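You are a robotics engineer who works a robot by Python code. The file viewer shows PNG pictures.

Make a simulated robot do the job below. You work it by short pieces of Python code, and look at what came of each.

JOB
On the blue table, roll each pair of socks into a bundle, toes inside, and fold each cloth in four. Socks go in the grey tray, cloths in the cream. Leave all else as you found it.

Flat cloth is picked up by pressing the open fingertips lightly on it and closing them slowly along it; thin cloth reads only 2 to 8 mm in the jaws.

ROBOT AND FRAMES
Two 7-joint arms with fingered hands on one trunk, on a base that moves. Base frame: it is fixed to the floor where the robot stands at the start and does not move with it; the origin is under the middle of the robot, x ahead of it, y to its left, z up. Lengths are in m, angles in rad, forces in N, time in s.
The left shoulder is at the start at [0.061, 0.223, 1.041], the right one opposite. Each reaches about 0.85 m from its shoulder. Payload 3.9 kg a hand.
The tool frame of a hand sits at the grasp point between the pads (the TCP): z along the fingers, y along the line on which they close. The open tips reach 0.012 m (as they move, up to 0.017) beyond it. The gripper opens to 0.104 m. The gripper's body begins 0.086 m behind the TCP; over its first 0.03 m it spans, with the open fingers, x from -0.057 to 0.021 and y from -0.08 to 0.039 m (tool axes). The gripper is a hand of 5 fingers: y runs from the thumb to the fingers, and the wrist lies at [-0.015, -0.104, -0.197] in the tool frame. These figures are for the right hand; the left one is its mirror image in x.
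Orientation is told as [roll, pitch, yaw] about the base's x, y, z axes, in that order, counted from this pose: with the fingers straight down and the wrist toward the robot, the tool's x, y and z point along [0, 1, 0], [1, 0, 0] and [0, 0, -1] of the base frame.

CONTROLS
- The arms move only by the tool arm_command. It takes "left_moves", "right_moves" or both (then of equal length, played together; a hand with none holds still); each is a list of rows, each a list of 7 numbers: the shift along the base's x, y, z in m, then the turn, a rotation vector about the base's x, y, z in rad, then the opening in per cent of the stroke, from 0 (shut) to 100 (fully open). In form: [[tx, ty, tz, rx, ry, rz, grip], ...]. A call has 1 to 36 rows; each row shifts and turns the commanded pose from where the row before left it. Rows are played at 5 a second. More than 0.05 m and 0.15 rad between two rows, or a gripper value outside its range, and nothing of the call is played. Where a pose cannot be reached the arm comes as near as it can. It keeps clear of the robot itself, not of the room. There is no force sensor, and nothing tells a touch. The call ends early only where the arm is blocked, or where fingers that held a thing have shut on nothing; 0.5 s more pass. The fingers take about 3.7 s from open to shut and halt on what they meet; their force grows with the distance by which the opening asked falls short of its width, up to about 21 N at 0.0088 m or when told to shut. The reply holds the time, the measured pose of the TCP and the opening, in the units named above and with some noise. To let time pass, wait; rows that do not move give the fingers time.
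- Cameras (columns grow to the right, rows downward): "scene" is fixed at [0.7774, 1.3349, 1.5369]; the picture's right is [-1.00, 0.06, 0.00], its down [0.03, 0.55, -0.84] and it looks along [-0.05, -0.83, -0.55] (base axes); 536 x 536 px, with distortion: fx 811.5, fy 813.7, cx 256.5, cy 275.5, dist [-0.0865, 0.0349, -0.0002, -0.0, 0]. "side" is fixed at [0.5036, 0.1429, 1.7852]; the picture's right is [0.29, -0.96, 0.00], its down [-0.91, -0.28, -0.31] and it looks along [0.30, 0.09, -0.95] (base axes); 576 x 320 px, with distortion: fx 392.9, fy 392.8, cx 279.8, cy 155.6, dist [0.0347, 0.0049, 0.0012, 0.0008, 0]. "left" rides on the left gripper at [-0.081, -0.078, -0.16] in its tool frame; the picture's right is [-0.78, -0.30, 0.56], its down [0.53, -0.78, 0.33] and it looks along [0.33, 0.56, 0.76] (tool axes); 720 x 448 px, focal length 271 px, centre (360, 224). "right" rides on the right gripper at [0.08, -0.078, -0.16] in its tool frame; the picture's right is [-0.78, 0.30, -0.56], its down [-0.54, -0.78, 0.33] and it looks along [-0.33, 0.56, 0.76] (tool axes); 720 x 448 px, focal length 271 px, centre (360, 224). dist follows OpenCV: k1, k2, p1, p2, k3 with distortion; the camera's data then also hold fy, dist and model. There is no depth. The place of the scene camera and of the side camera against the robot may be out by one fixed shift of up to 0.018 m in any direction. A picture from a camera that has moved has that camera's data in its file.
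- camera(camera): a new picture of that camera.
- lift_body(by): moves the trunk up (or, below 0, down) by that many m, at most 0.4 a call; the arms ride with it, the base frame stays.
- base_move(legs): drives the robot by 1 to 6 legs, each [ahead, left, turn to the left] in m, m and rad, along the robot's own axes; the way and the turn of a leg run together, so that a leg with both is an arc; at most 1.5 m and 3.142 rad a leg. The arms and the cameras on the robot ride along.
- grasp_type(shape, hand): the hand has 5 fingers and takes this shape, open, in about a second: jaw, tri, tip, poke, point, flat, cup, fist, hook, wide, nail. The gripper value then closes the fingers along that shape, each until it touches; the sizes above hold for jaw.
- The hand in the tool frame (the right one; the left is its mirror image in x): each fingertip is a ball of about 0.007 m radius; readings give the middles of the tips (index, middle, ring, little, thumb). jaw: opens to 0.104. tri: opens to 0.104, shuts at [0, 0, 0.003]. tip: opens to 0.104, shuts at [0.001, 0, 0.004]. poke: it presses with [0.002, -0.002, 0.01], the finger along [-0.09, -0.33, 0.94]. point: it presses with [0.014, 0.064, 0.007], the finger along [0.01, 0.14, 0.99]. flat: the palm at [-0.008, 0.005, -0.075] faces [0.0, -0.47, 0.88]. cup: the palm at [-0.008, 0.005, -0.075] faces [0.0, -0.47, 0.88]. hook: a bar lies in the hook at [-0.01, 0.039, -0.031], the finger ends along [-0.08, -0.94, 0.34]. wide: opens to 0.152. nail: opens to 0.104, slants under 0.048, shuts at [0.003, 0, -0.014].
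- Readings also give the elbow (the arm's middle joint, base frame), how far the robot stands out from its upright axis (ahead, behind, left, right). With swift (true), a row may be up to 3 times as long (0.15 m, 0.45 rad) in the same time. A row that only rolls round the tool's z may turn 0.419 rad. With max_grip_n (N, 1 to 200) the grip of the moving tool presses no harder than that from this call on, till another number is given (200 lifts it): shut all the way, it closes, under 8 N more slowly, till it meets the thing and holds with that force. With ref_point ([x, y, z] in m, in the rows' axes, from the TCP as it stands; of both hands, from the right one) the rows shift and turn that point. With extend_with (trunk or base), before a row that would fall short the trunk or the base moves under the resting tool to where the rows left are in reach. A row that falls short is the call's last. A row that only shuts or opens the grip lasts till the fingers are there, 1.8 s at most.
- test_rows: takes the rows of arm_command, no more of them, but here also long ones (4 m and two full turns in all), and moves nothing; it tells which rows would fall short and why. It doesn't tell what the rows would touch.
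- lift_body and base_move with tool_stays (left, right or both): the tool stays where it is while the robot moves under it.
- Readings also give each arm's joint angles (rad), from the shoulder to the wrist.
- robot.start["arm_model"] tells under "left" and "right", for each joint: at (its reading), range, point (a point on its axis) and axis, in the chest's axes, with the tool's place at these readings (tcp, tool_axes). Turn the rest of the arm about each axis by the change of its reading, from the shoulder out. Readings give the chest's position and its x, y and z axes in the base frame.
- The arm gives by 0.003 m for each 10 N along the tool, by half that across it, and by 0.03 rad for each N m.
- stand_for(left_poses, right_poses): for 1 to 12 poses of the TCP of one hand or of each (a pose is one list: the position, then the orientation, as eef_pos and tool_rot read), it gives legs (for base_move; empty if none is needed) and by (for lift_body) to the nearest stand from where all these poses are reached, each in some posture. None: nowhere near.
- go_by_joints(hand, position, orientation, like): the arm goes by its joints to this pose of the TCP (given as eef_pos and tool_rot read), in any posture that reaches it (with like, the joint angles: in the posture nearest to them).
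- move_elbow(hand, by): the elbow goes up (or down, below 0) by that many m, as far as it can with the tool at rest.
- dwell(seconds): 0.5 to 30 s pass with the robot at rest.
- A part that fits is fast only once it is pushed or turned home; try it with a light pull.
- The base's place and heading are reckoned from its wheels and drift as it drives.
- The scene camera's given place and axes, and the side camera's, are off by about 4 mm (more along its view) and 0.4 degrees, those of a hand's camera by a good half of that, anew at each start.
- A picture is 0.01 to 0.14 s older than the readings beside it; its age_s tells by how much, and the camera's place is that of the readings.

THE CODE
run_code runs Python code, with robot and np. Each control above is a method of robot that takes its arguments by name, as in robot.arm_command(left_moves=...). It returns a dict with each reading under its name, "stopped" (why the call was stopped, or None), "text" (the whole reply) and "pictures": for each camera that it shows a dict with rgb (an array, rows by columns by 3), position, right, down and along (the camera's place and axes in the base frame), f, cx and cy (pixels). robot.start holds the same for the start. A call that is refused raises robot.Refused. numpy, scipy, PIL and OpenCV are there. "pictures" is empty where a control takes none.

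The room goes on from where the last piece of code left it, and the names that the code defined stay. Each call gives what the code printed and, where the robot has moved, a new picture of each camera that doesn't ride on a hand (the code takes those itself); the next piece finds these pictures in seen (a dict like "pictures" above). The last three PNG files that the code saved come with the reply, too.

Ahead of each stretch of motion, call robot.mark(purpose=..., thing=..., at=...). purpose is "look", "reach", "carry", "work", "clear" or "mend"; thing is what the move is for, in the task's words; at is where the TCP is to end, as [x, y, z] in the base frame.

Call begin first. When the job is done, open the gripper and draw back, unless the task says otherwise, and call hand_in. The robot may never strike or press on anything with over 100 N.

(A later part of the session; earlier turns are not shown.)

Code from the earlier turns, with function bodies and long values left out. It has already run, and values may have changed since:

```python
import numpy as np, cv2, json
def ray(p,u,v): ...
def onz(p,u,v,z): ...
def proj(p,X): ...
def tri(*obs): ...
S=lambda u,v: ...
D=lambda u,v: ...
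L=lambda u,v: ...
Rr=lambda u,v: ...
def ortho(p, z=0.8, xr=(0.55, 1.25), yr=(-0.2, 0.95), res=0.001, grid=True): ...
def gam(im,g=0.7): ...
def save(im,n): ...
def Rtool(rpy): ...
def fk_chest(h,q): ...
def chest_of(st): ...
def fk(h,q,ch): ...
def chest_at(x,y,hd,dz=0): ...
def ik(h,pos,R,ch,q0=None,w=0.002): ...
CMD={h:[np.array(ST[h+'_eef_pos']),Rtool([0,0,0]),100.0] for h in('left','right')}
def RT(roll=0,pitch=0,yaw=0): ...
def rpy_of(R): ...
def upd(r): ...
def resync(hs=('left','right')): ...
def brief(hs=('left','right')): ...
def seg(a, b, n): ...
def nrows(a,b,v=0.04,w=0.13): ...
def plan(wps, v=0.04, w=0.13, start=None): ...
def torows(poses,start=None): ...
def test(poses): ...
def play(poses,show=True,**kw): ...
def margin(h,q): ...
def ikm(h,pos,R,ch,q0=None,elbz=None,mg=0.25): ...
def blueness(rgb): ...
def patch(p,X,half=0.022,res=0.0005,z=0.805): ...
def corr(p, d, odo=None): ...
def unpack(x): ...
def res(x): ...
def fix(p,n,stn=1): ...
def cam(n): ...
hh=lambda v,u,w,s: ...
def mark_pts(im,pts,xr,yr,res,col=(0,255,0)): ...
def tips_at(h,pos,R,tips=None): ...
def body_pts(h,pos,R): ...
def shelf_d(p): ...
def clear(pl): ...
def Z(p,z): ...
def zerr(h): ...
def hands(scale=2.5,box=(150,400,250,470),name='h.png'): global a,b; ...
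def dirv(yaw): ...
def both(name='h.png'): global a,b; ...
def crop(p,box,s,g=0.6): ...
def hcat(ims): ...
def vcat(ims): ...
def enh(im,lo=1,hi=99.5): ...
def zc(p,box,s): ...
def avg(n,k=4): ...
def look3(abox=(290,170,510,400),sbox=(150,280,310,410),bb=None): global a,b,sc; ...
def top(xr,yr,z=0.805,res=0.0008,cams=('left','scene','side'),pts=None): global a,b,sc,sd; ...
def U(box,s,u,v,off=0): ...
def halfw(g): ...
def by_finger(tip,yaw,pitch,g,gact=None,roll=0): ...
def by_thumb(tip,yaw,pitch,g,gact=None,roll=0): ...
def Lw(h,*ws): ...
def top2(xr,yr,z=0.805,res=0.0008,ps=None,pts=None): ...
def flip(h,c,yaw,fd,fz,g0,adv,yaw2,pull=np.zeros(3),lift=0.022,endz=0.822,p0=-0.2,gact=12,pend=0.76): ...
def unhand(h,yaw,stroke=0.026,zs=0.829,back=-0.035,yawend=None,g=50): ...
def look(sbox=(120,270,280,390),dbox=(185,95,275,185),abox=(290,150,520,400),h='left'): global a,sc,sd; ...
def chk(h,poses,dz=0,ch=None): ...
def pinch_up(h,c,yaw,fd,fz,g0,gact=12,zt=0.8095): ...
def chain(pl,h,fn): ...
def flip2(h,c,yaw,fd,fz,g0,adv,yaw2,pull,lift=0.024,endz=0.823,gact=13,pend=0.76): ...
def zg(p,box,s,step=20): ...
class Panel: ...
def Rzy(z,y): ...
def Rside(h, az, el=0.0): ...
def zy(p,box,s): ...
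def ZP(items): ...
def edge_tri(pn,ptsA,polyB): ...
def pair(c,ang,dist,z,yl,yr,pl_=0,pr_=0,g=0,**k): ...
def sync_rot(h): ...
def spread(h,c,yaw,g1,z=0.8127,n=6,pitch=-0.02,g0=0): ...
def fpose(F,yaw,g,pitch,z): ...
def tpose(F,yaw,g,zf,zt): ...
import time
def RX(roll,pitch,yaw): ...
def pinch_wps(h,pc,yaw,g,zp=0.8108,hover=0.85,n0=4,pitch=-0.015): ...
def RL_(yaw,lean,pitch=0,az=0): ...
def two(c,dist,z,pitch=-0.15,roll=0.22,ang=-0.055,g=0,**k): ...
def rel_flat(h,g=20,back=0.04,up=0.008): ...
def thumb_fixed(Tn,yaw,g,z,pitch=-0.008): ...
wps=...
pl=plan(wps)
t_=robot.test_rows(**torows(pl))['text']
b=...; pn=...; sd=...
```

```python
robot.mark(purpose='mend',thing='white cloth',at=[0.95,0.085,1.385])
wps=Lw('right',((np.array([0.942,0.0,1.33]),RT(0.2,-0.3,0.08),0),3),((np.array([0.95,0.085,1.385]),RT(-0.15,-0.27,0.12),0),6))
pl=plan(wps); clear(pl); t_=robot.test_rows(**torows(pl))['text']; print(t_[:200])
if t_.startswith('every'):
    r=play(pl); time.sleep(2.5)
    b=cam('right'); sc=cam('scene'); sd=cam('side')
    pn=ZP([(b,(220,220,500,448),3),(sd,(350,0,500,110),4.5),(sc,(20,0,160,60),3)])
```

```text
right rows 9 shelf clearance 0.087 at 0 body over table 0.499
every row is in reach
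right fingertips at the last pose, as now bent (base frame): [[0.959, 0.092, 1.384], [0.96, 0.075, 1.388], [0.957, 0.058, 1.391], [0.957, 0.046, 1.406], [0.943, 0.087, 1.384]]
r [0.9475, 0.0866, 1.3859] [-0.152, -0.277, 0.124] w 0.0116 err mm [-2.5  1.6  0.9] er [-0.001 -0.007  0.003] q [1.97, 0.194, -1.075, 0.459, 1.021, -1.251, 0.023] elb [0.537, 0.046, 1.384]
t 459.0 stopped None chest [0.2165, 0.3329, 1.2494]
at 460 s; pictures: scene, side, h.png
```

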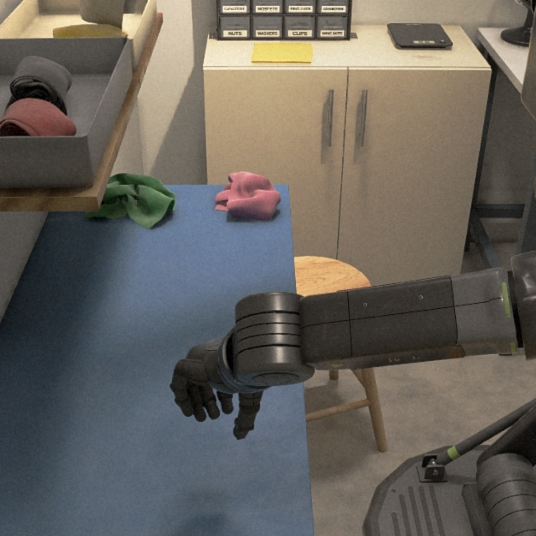

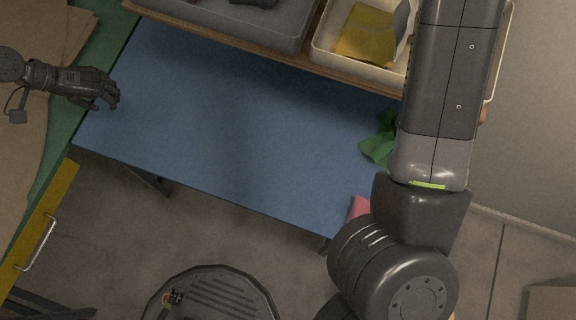

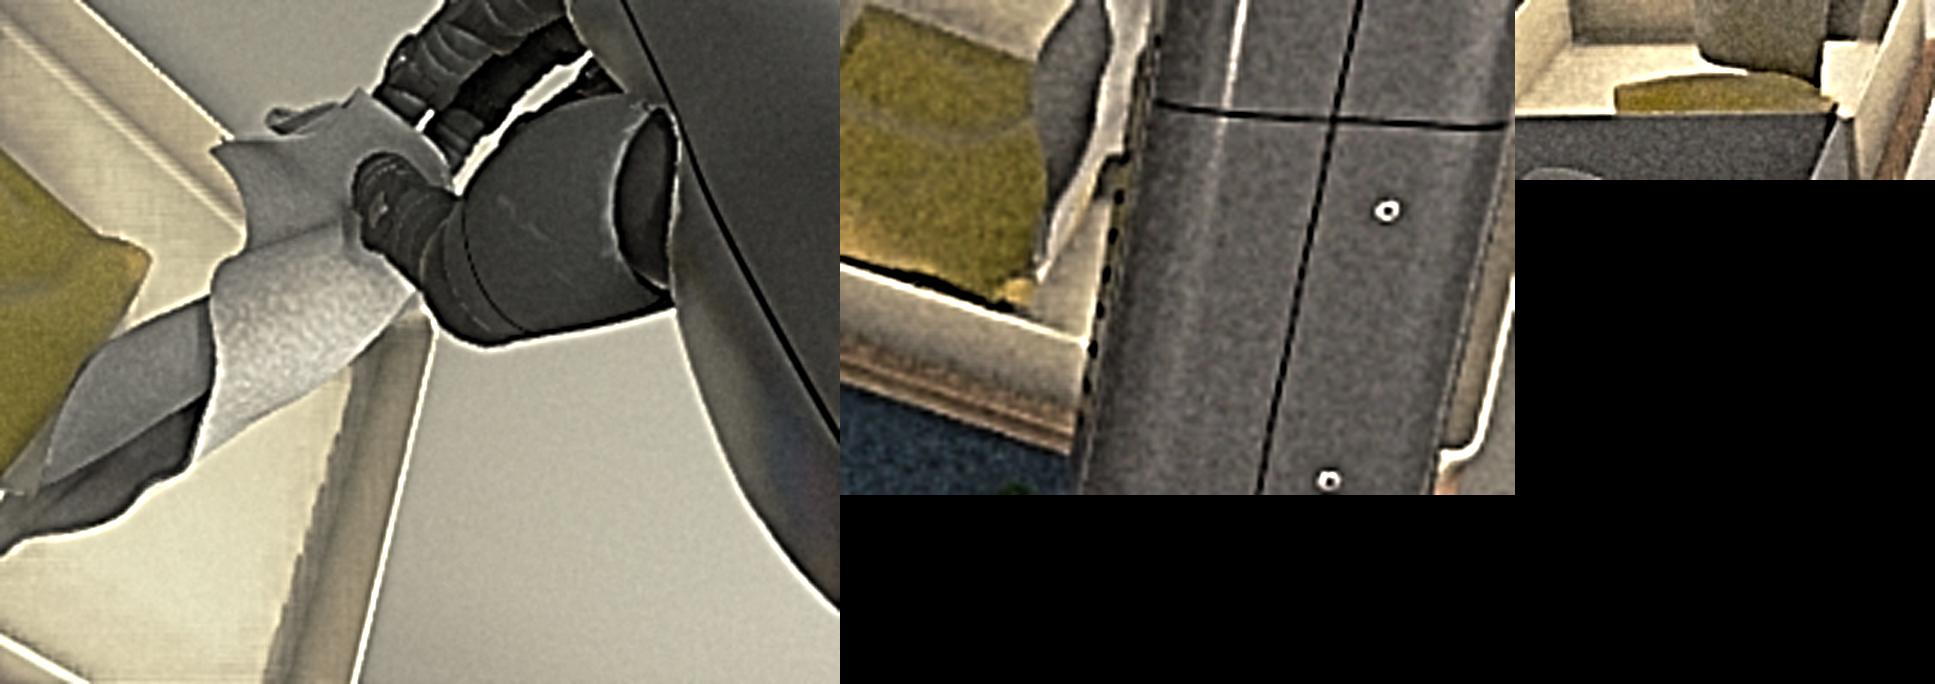

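```python
b=avg('right',3); sc=avg('scene',4); sd=avg('side',3)
pn=ZP([(b,(170,270,370,448),4),(sd,(380,0,425,75),9),(sc,(60,0,140,45),9)])
```

```text
at 460 s; pictures: h.png
```

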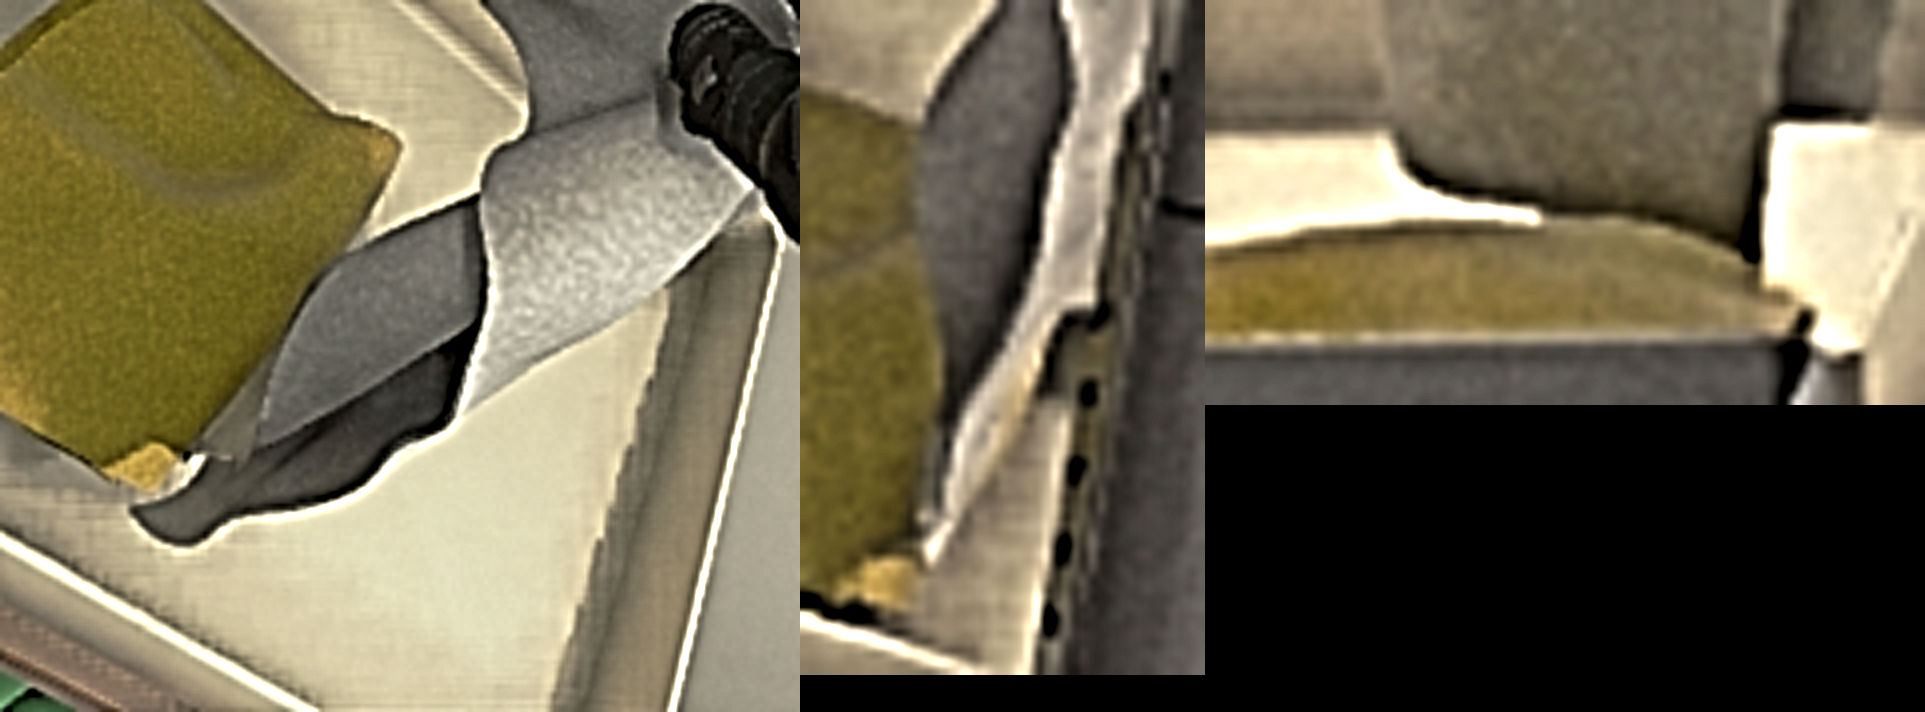

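```python
print('outer corner',pn.tri((128,512),(930,565)),'inner corner',pn.tri((190,450),(925,520)))
r=robot.base_move(legs=[[0.05,0,0]],tool_stays='right'); upd(r); print(r['stopped'], [l for l in r['text'].split('\n') if 'heading' in l or 'stands' in l])
tt=robot.test_rows(left_moves=[[0,0,0,0,0,0,24]],right_moves=[[0,0,0,0,0,0,0]])['text']; print(tt[:520])
print(np.round(tips_at('right',CMD['right'][0],CMD['right'][1]),3).tolist())
brief()
```

```text
outer corner (array([0.8981, 0.0673, 1.1839]), [0.0055, 0.0055]) inner corner (array([0.914 , 0.0648, 1.1786]), [0.0003, 0.0003])
None ['robot x, y, heading: [0.2887, 0.3212, -0.054]', 'stands out: [0.71, 0.32, 0.57, 0.41]']
every row is in reach
left fingertips at the last pose, as now bent (base frame): [[0.817, 0.647, 0.908], [0.833, 0.654, 0.908], [0.848, 0.662, 0.911], [0.861, 0.667, 0.924], [0.804, 0.685, 0.907]]
right fingertips at the last pose, as now bent (base frame): [[0.958, 0.092, 1.384], [0.959, 0.076, 1.387], [0.956, 0.059, 1.391], [0.956, 0.047, 1.406], [0.942, 0.087, 1.384]]
[[0.963, 0.092, 1.384], [0.962, 0.074, 1.387], [0.96, 0.058, 1.39], [0.96, 0.046, 1.406], [0.946, 0.087, 1.383]]
l [0.8139, 0.6669, 0.9106] [-0.002, -0.047, -1.091] w 0.024 err mm [48.9 -3.1  0.6] er [0.002 0.003 0.009] q [1.213, 1.086, -1.499, 1.269, 2.145, -0.902, -1.175] elb [0.486, 0.822, 1.192]
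r [0.9469, 0.0861, 1.3852] [-0.152, -0.276, 0.124] w 0.0116 err mm [-3.1  1.1  0.2] er [-0.001 -0.006  0.003] q [1.92, 0.412, -1.115, 0.948, 1.044, -1.4, 0.258] elb [0.573, -0.025, 1.363]
t 462.3 stopped None chest [0.2657, 0.3295, 1.2502]
at 463 s; pictures: scene, side
```

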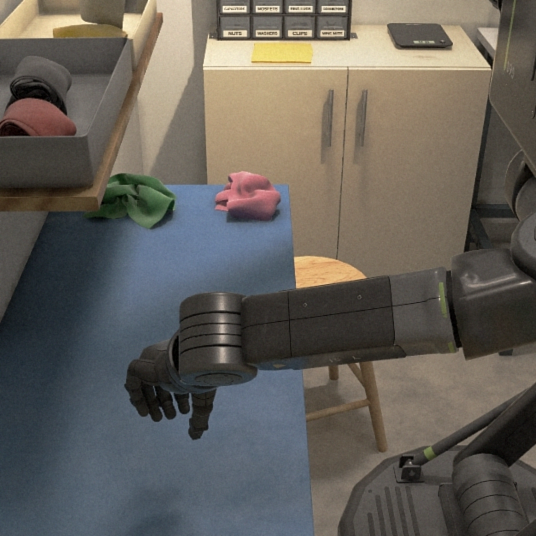

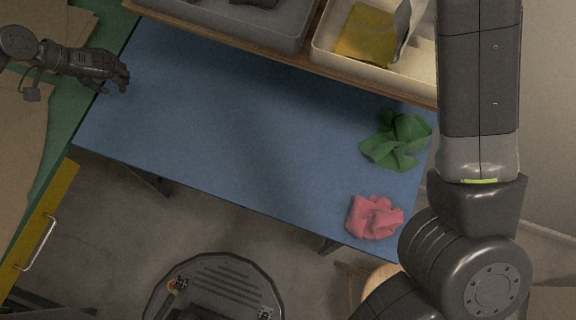

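```python
resync(); CMD['right'][2]=0; CMD['left'][2]=24
wps=Lw('right',((np.array([0.978,0.078,1.372]),RT(-0.1,-0.22,0.3),0),5),((np.array([0.978,0.074,1.355]),RT(-0.08,-0.2,0.3),0),2),((np.array([0.978,0.045,1.34]),RT(-0.03,-0.18,0.28),0),3),((np.array([0.977,0.0,1.303]),RT(0.05,-0.15,0.24),0),3),((np.array([0.976,-0.035,1.25]),RT(0.12,-0.12,0.18),0),4))
pl=plan(wps); clear(pl); t_=robot.test_rows(**torows(pl))['text']; print(t_[:200])
if t_.startswith('every'):
    robot.mark(purpose='work',thing='white cloth',at=[0.976,-0.035,1.25])
    r=play(pl); time.sleep(0.3)
    b=avg('right',2); sd=avg('side',3)
    pn=ZP([(b,(150,130,520,448),2.6),(sd,(370,0,520,110),6)])
    top2((0.86,1.09),(-0.12,0.14),z=1.151,res=0.0005,ps=(b,sd))
```

```text
right rows 17 shelf clearance 0.060 at 16 body over table 0.471
every row is in reach
right fingertips at the last pose, as now bent (base frame): [[0.986, -0.027, 1.249], [0.989, -0.044, 1.248], [0.988, -0.062, 1.247], [0.993, -0.077, 1.259], [0.971, -0.035, 1.25
r [0.9758, -0.0356, 1.2511] [0.119, -0.12, 0.185] w 0.0108 err mm [-0.2 -0.6  1.1] er [-0.001 -0.     0.005] q [1.752, 0.443, -0.902, 0.421, 1.267, -1.304, -0.283] elb [0.582, -0.037, 1.317]
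t 466.9 stopped None chest [0.2656, 0.3289, 1.2502]
at 467 s; pictures: scene, side, h.png, o.png
```

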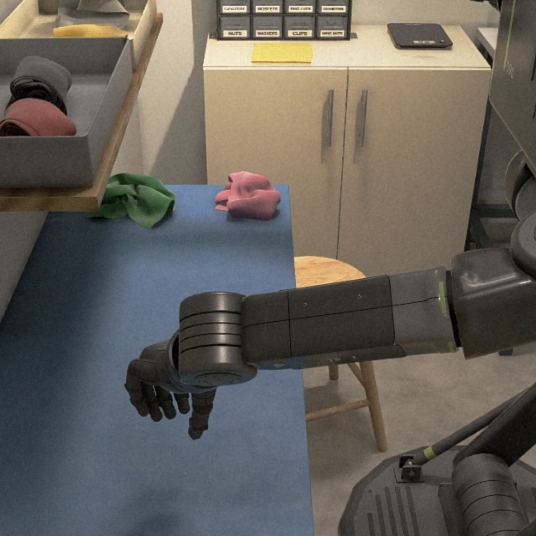

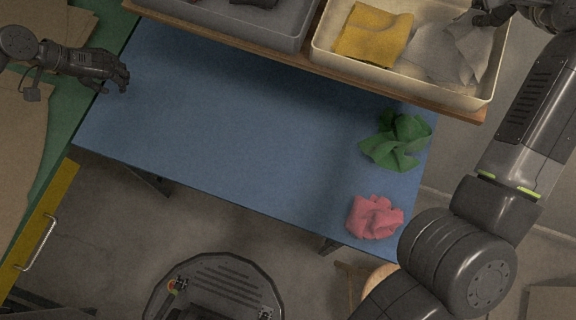

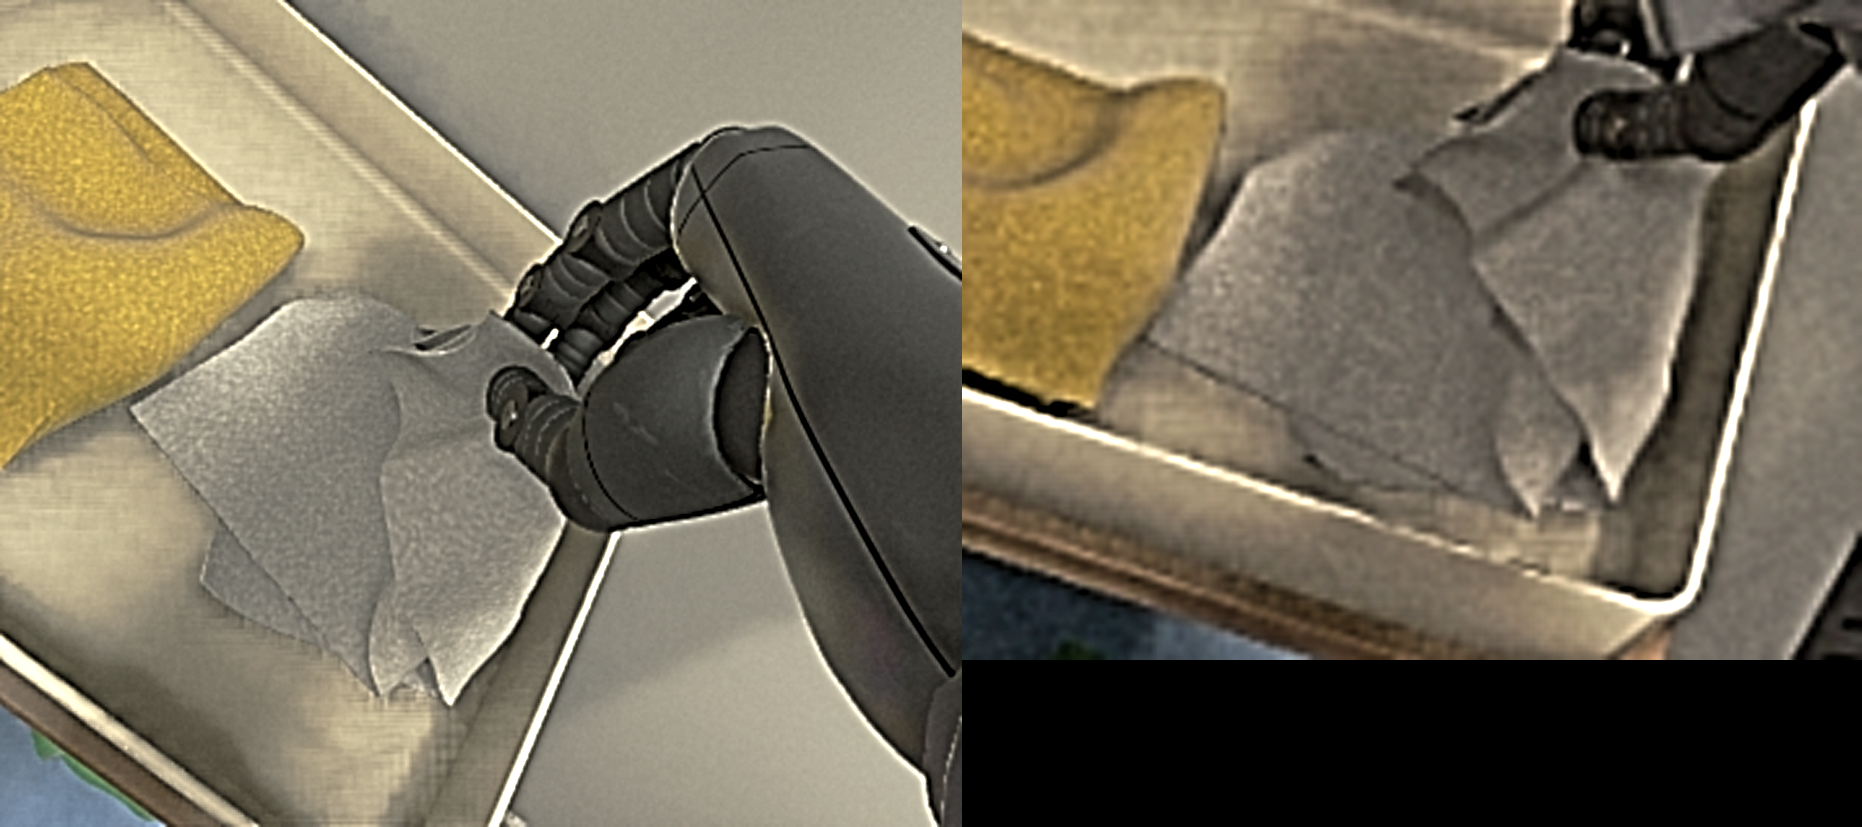

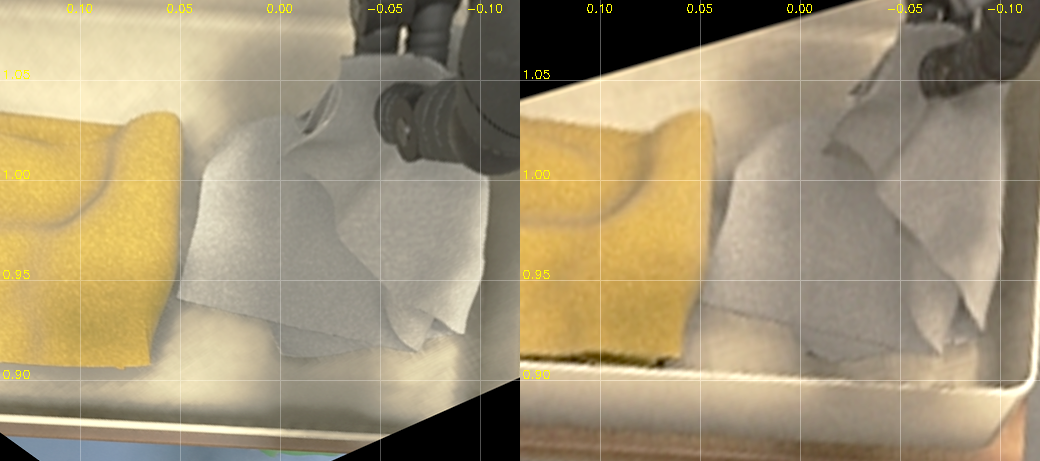

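```python
robot.mark(purpose='mend',thing='white cloth',at=[0.976,0.03,1.345])
wps=Lw('right',((np.array([0.976,0.02,1.35]),RT(0.05,-0.18,0.25),0),3),((np.array([0.976,0.08,1.41]),RT(0.0,-0.22,0.28),0),3),((np.array([0.976,0.175,1.405]),RT(0.0,-0.22,0.28),0),5),((np.array([0.976,0.18,1.385]),RT(0.0,-0.2,0.28),0),2),((np.array([0.976,0.15,1.36]),RT(0.03,-0.2,0.28),0),2),((np.array([0.976,0.11,1.348]),RT(0.08,-0.18,0.26),0),2),((np.array([0.976,0.05,1.338]),RT(0.15,-0.18,0.24),0),3))
pl=plan(wps); clear(pl); t_=robot.test_rows(**torows(pl))['text']; print(t_[:200])
if t_.startswith('every'):
    r=play(pl); time.sleep(0.5)
    b=avg('right',2); sd=avg('side',3)
    pn=ZP([(b,(100,150,470,448),2.6),(sd,(340,0,490,110),6)])
```

```text
right rows 20 shelf clearance 0.094 at 0 body over table 0.505
right hand would fall short: row 3, 5 (row 3: the arm is stretched; short by 0.011 m and 0.017 rad; another posture of the arm reaches the last pose; with extend_with the robot looks for a place from
at 467 s; pictures: scene, side
```

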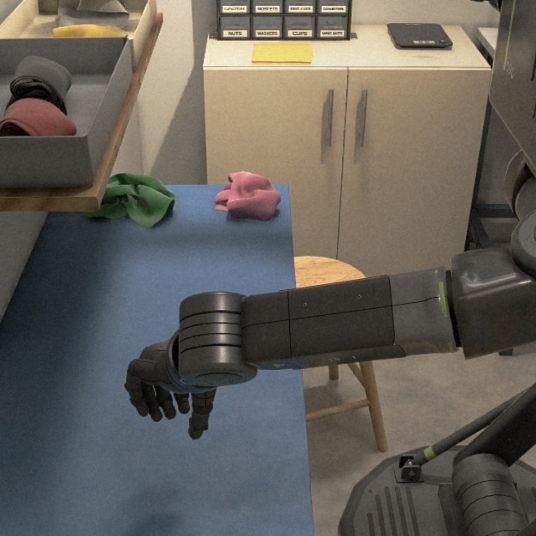

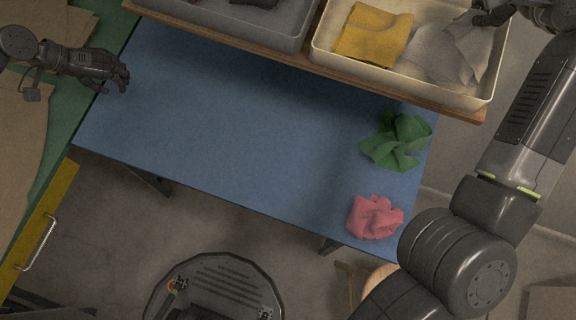

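```python
wps=Lw('right',((np.array([0.968,0.02,1.35]),RT(0.05,-0.26,0.2),0),3),((np.array([0.966,0.08,1.41]),RT(0.0,-0.32,0.22),0),3),((np.array([0.968,0.175,1.405]),RT(0.0,-0.3,0.24),0),5),((np.array([0.97,0.18,1.385]),RT(0.0,-0.28,0.25),0),2),((np.array([0.972,0.15,1.36]),RT(0.03,-0.25,0.25),0),2),((np.array([0.973,0.11,1.348]),RT(0.08,-0.24,0.24),0),2),((np.array([0.973,0.05,1.338]),RT(0.12,-0.24,0.22),0),3))
pl=plan(wps); clear(pl); t_=robot.test_rows(**torows(pl))['text']; print(t_[:200])
if t_.startswith('every'):
    r=play(pl); time.sleep(0.5)
    b=avg('right',2); sd=avg('side',3)
    pn=ZP([(b,(100,150,470,448),2.6),(sd,(340,0,490,110),6)])
```

```text
right rows 20 shelf clearance 0.094 at 0 body over table 0.506
every row is in reach
right fingertips at the last pose, as now bent (base frame): [[0.983, 0.058, 1.338], [0.987, 0.041, 1.337], [0.987, 0.024, 1.336], [0.989, 0.009, 1.348], [0.968, 0.05, 1.338]]
r [0.9718, 0.0495, 1.3387] [0.119, -0.243, 0.223] w 0.0105 err mm [-1.2 -0.5  0.7] er [-0.    -0.003  0.003] q [1.815, 0.417, -0.911, 0.654, 1.255, -1.314, -0.059] elb [0.58, -0.029, 1.336]
t 471.4 stopped None chest [0.2655, 0.3288, 1.2506]
at 472 s; pictures: scene, side, h.png
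```

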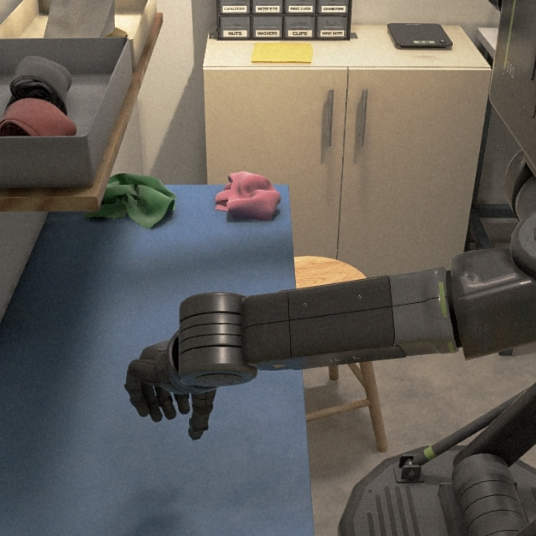

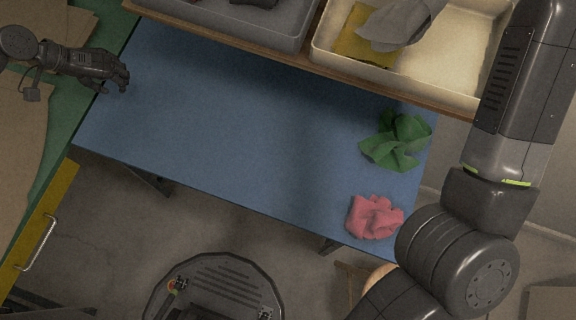

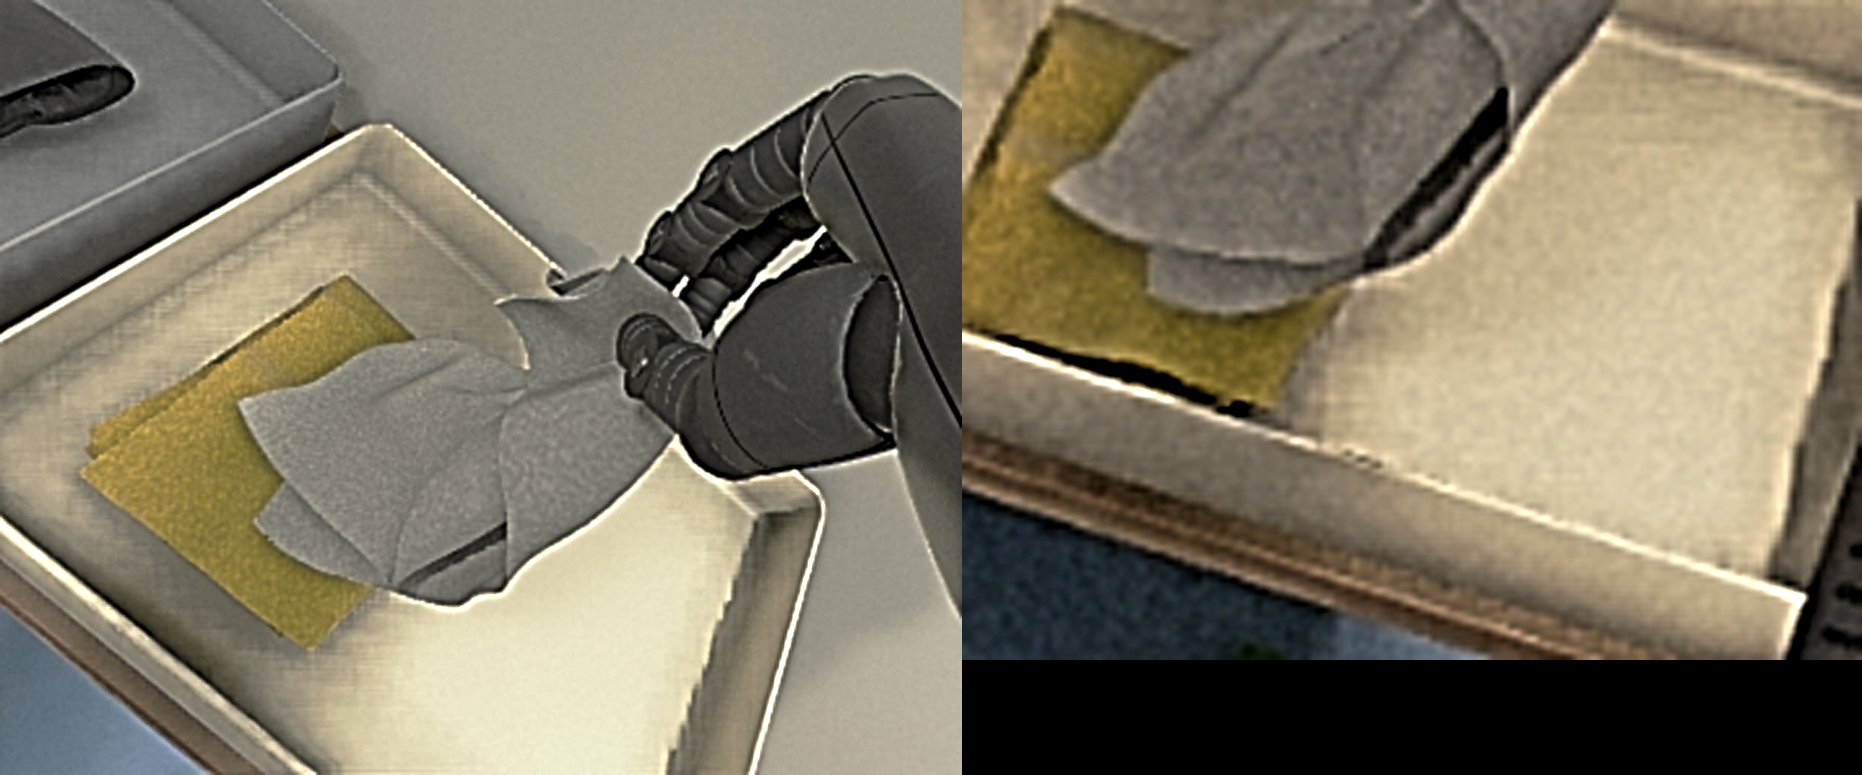

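```python
b=avg('right',8); sd=avg('side',8); sc=avg('scene',8)
pn=ZP([(b,(180,270,320,400),6),(sd,(345,0,440,65),7),(sc,(35,0,135,50),4)])
```

```text
at 472 s; pictures: h.png
```

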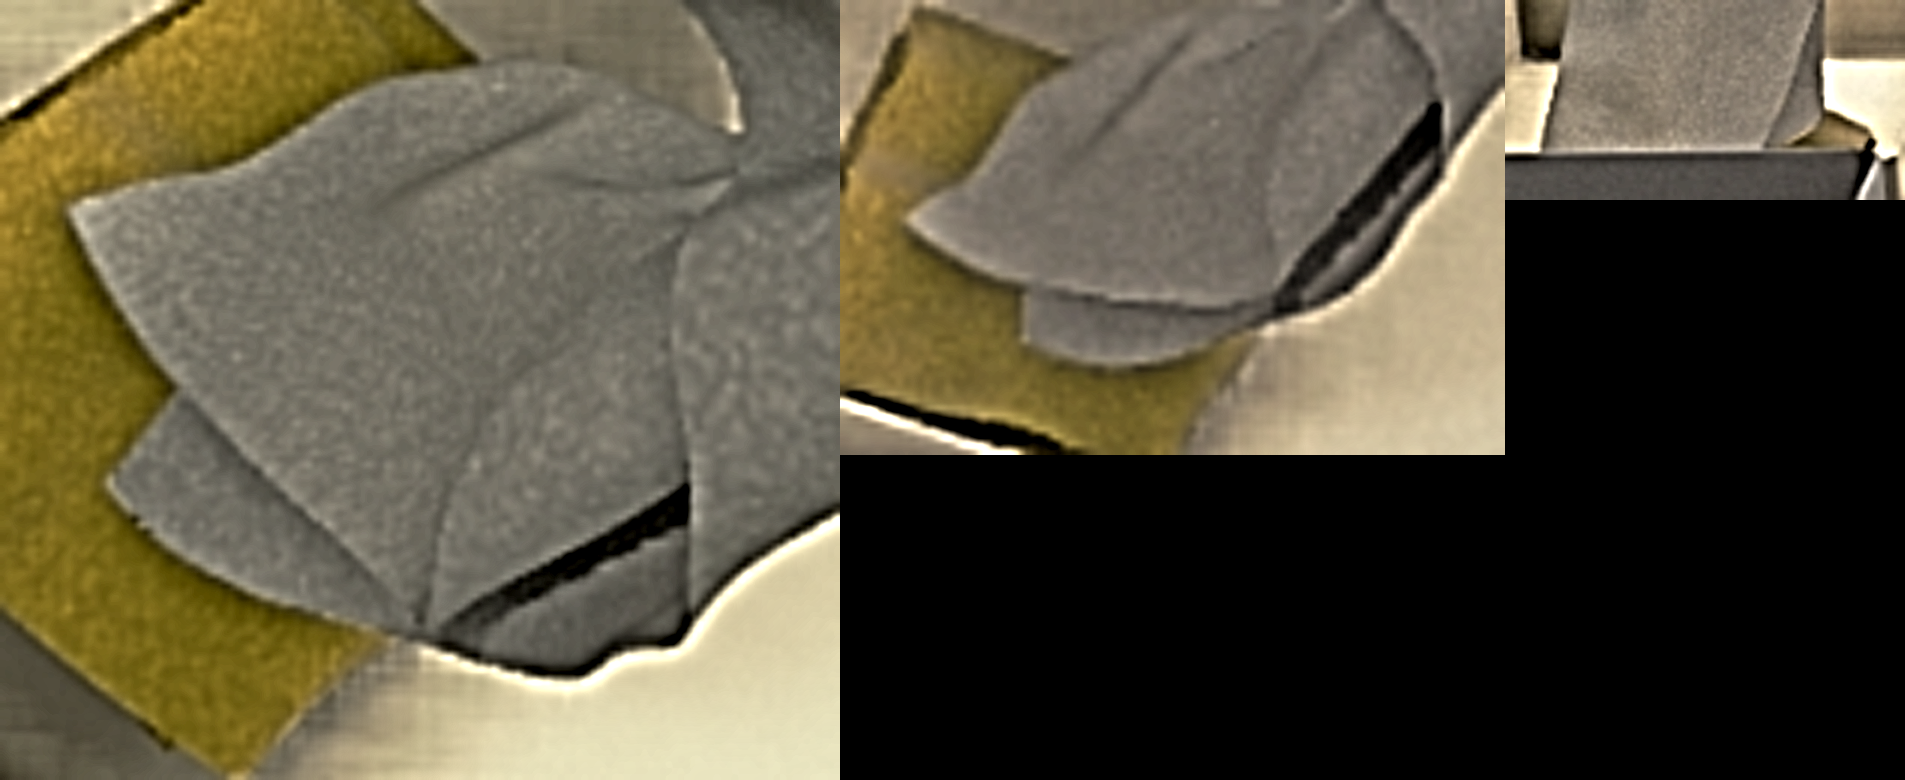

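```python
wps=Lw('right',((np.array([0.972,-0.035,1.325]),RT(0.12,-0.27,0.18),0),6))
pl=plan(wps); t_=robot.test_rows(**torows(pl))['text']; print(t_[:200])
if t_.startswith('every'):
    r=play(pl); time.sleep(0.5)
    b=avg('right',4); sd=avg('side',4)
    pn=ZP([(b,(100,150,470,448),2.6),(sd,(360,0,510,110),6)])
    top2((0.86,1.09),(-0.12,0.14),z=1.151,res=0.0005,ps=(b,sd))
```

```text
every row is in reach
right fingertips at the last pose, as now bent (base frame): [[0.982, -0.028, 1.326], [0.984, -0.044, 1.324], [0.984, -0.062, 1.323], [0.986, -0.077, 1.335], [0.967, -0.035, 1.32
r [0.9706, -0.0371, 1.3255] [0.117, -0.272, 0.185] w 0.0105 err mm [-1.4 -2.1  0.5] er [-0.002 -0.002  0.004] q [1.803, 0.504, -0.853, 0.552, 1.265, -1.286, -0.229] elb [0.569, -0.055, 1.33]
t 473.2 stopped None chest [0.2653, 0.3284, 1.2506]
at 474 s; pictures: scene, side, h.png, o.png
```

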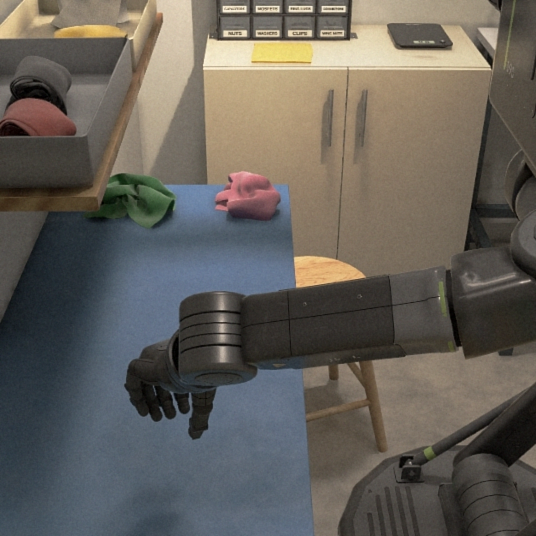

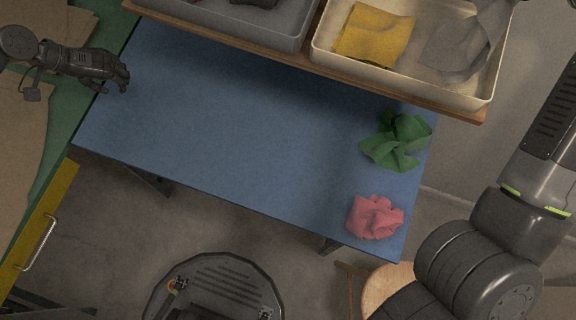

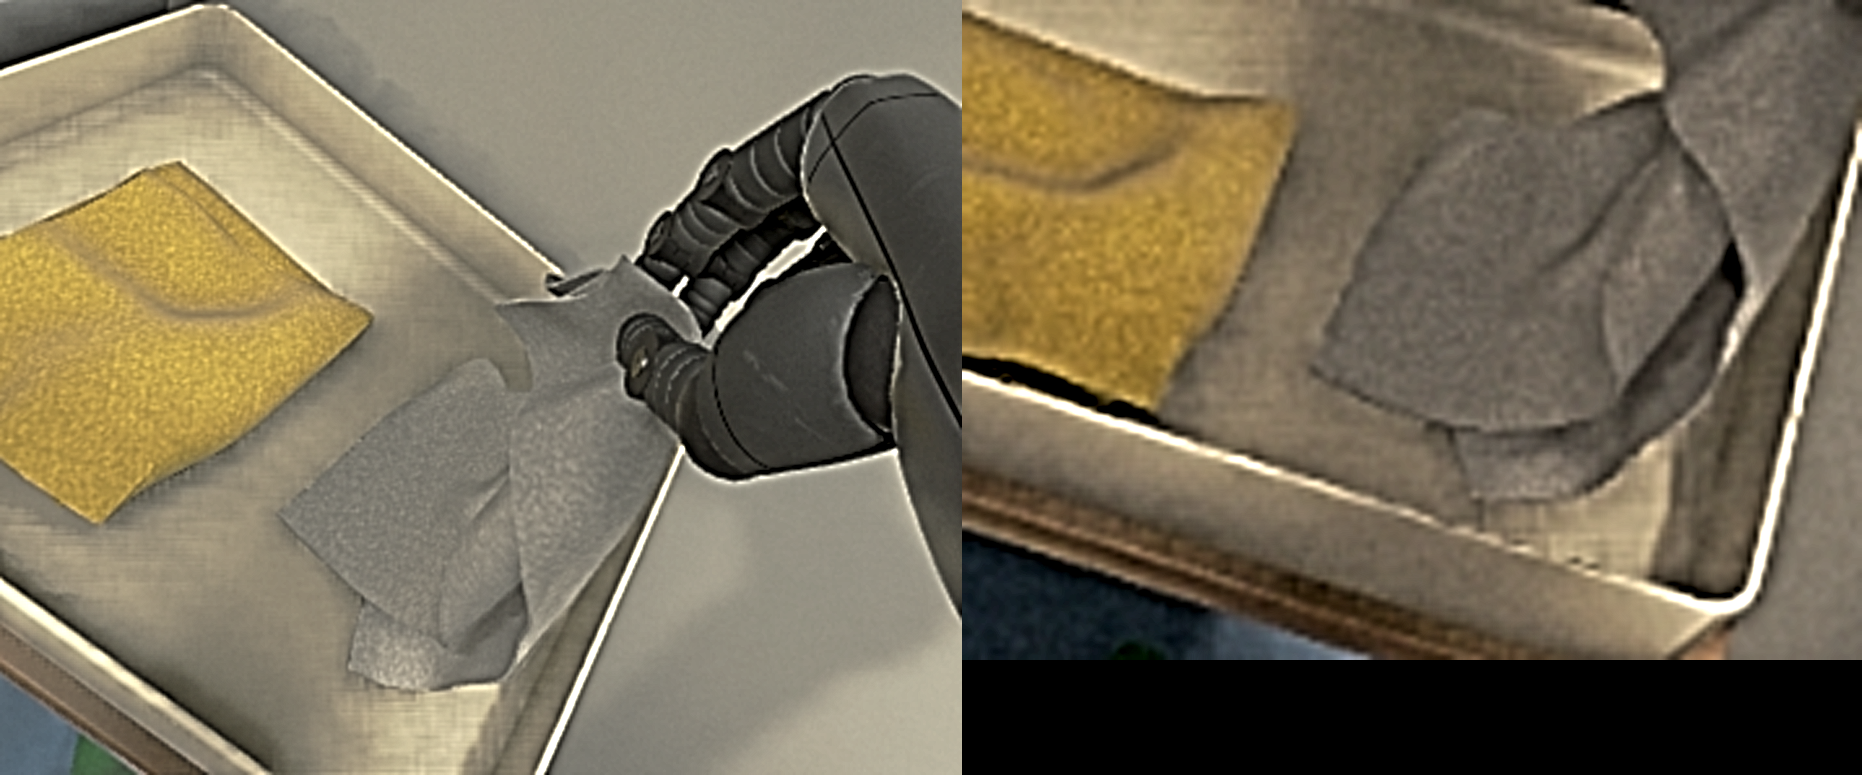

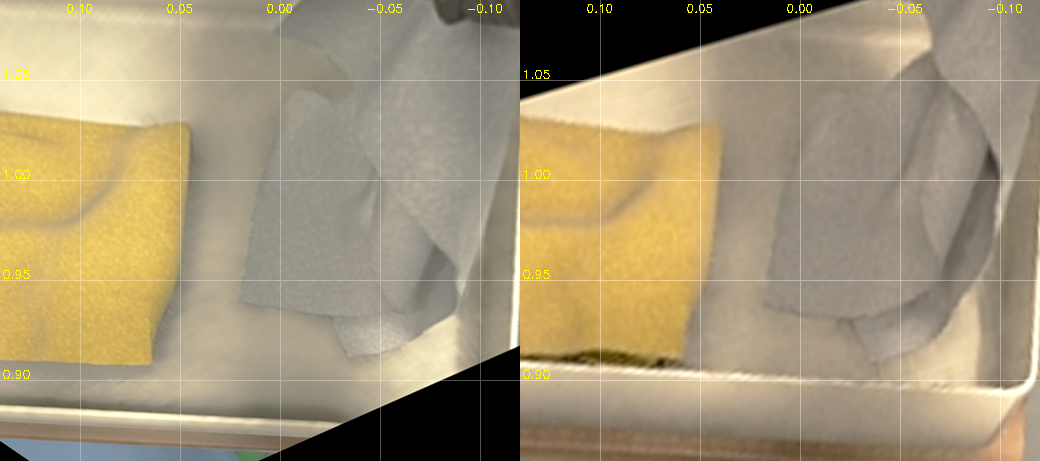

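```python
robot.mark(purpose='mend',thing='white cloth',at=[0.775,0.43,0.813])
wps=Lw('right',((np.array([0.955,-0.01,1.41]),RT(0.1,-0.36,0.15),0),3),((np.array([0.90,0.02,1.435]),RT(0.08,-0.36,0.12),0),2),((np.array([0.79,0.08,1.41]),RT(0.05,-0.3,0.1),0),4),((np.array([0.765,0.14,1.25]),RT(0.0,-0.2,0.1),0),5),((np.array([0.77,0.20,1.03]),RT(0,-0.08,0.1),0),7),((np.array([0.772,0.24,0.995]),RT(0,-0.05,0.1),0),2),((np.array([0.773,0.31,0.945]),RT(0,-0.03,0.09),0),3),((np.array([0.775,0.41,0.865]),RT(0,-0.02,0.07),0),4),((np.array([0.776,0.44,0.832]),RT(0,-0.012,0.06),0),2))
pl=plan(wps); clear(pl); t_=robot.test_rows(**torows(pl))['text']; print(t_[:200])
if t_.startswith('every'):
    r=play(pl); time.sleep(0.3)
    a=avg('left',2); b=avg('right',2); sd=avg('side',3); sc=avg('scene',3)
    pn=ZP([(a,(330,0,520,180),4),(b,(220,180,560,448),3)])
    top2((0.68,0.88),(0.17,0.52),z=0.803,res=0.0006,ps=(a,b,sd))
```

```text
right rows 32 shelf clearance 0.046 at 19 body over table 0.054
every row is in reach
right fingertips at the last pose, as now bent (base frame): [[0.786, 0.446, 0.828], [0.786, 0.428, 0.829], [0.784, 0.411, 0.831], [0.787, 0.397, 0.844], [0.77, 0.441, 0.832]]
r [0.7743, 0.4385, 0.8323] [-0.004, -0.014, 0.065] w 0.0105 err mm [-1.7 -1.5  0.3] er [-0.004 -0.002  0.005] q [1.023, -0.065, -1.571, 1.25, 0.379, -1.264, 1.389] elb [0.571, 0.132, 1.08]
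t 481.6 stopped None chest [0.2648, 0.3312, 1.25]
at 482 s; pictures: scene, side, h.png, o.png
```

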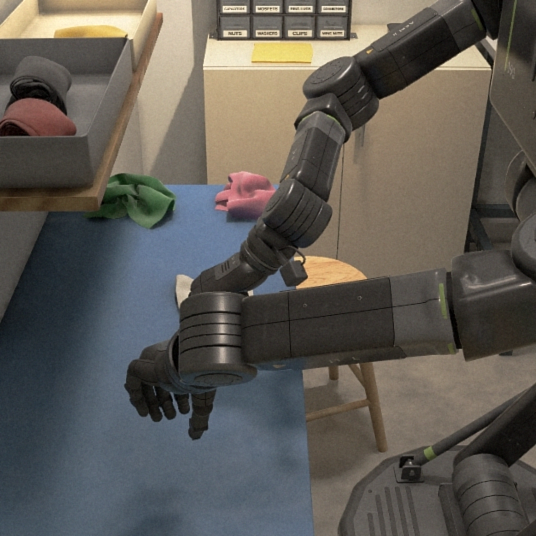

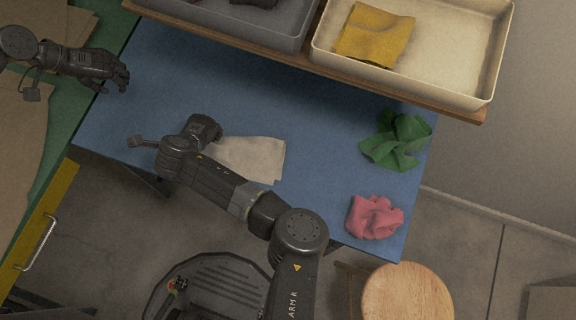

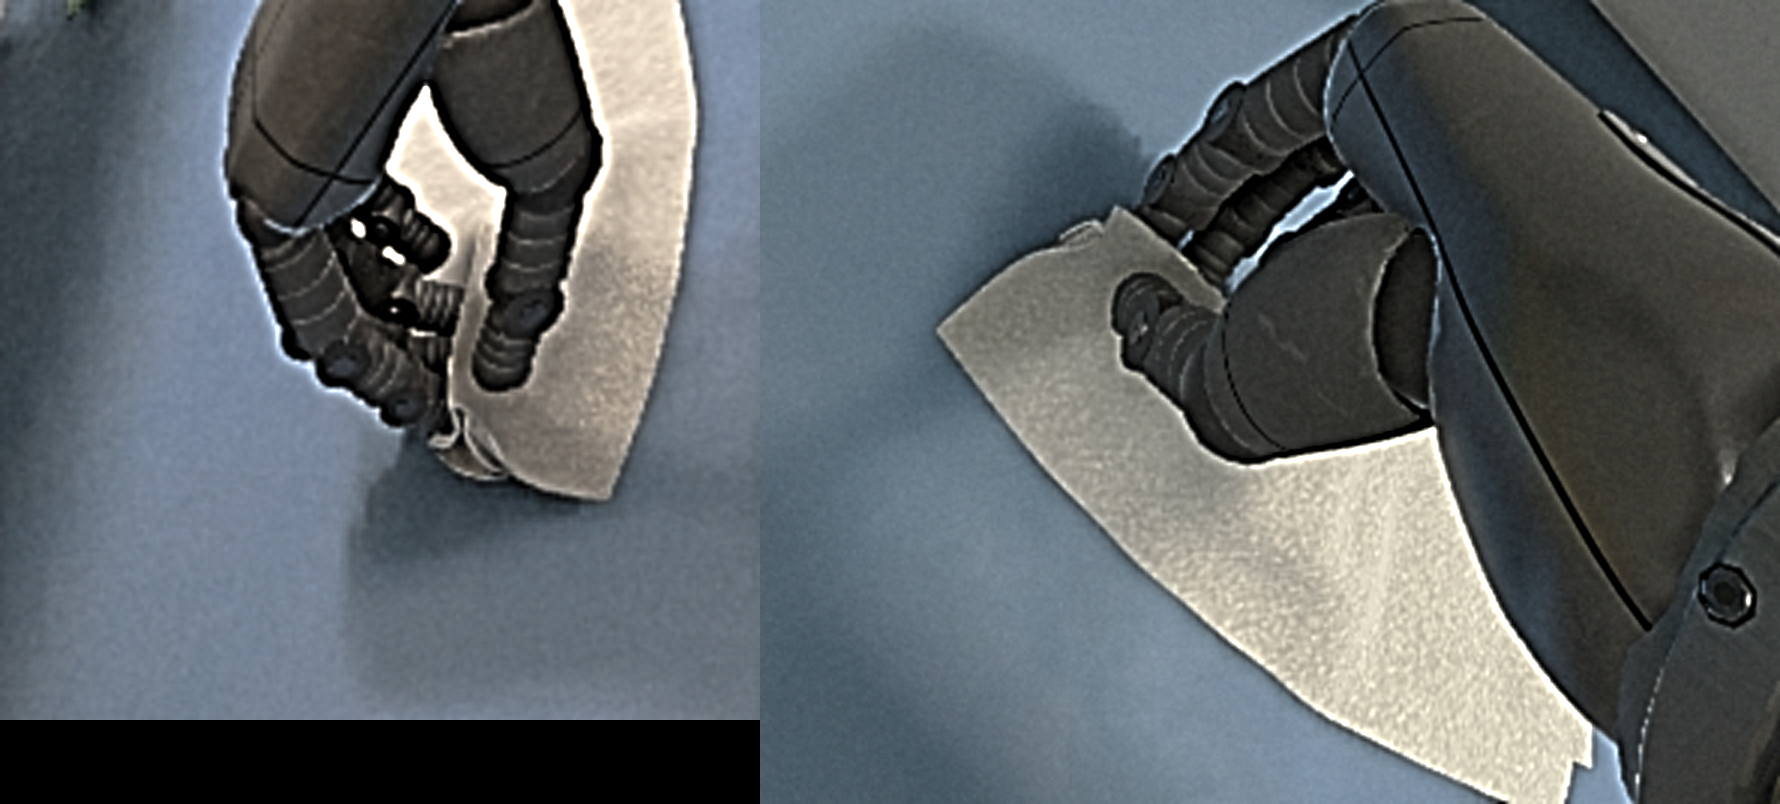

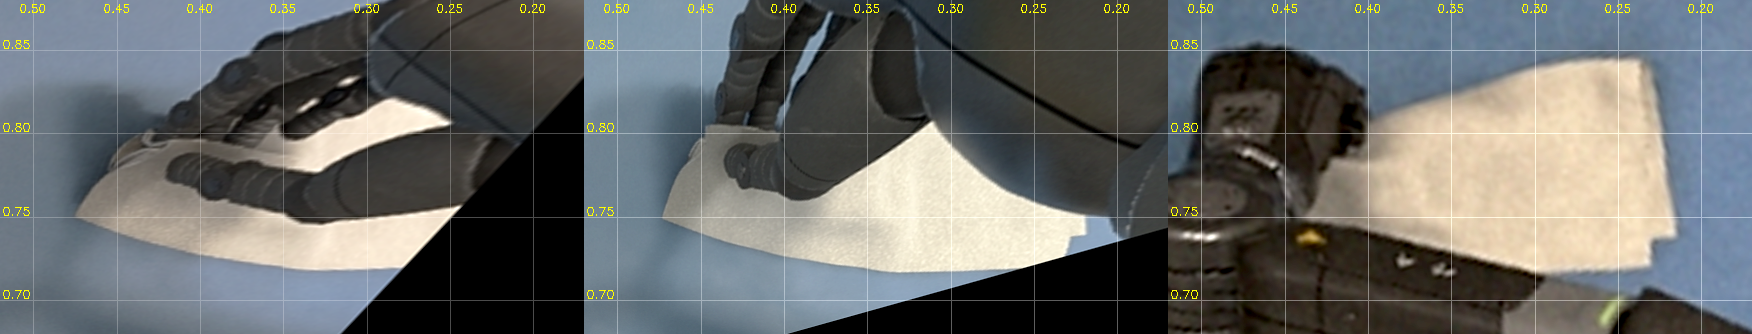

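```python
R_=RT(0,-0.012,0.06)
wps=Lw('right',((np.array([0.776,0.445,0.8165]),R_,0),2),((np.array([0.780,0.445,0.8145]),R_,55),11),((np.array([0.780,0.44,0.84]),R_,50),2),((np.array([0.78,0.30,0.865]),RT(0,-0.012,0.05),36),4))
pl=plan(wps); t_=robot.test_rows(**torows(pl))['text']; print(t_[:100])
if t_.startswith('every'):
    r=play(pl)
    a=avg('left',2); b=avg('right',2); sd=avg('side',3); sc=avg('scene',3)
    pn=ZP([(a,(330,0,520,180),4),(b,(20,60,460,448),2.2)])
    top2((0.68,0.88),(0.17,0.52),z=0.803,res=0.0006,ps=(a,b,sd))
```

```text
every row is in reach
right fingertips at the last pose, as now bent (base frame): [[0.791, 0.305, 0
r [0.7784, 0.298, 0.865] [-0.002, -0.016, 0.058] w 0.0402 err mm [-1.6 -2.   0. ] er [-0.002 -0.004  0.008] q [1.066, 0.354, -1.527, 1.653, 0.438, -1.274, 1.335] elb [0.562, -0.004, 1.099]
t 487.7 stopped None chest [0.2646, 0.3294, 1.2509]
at 488 s; pictures: scene, side, h.png, o.png
```

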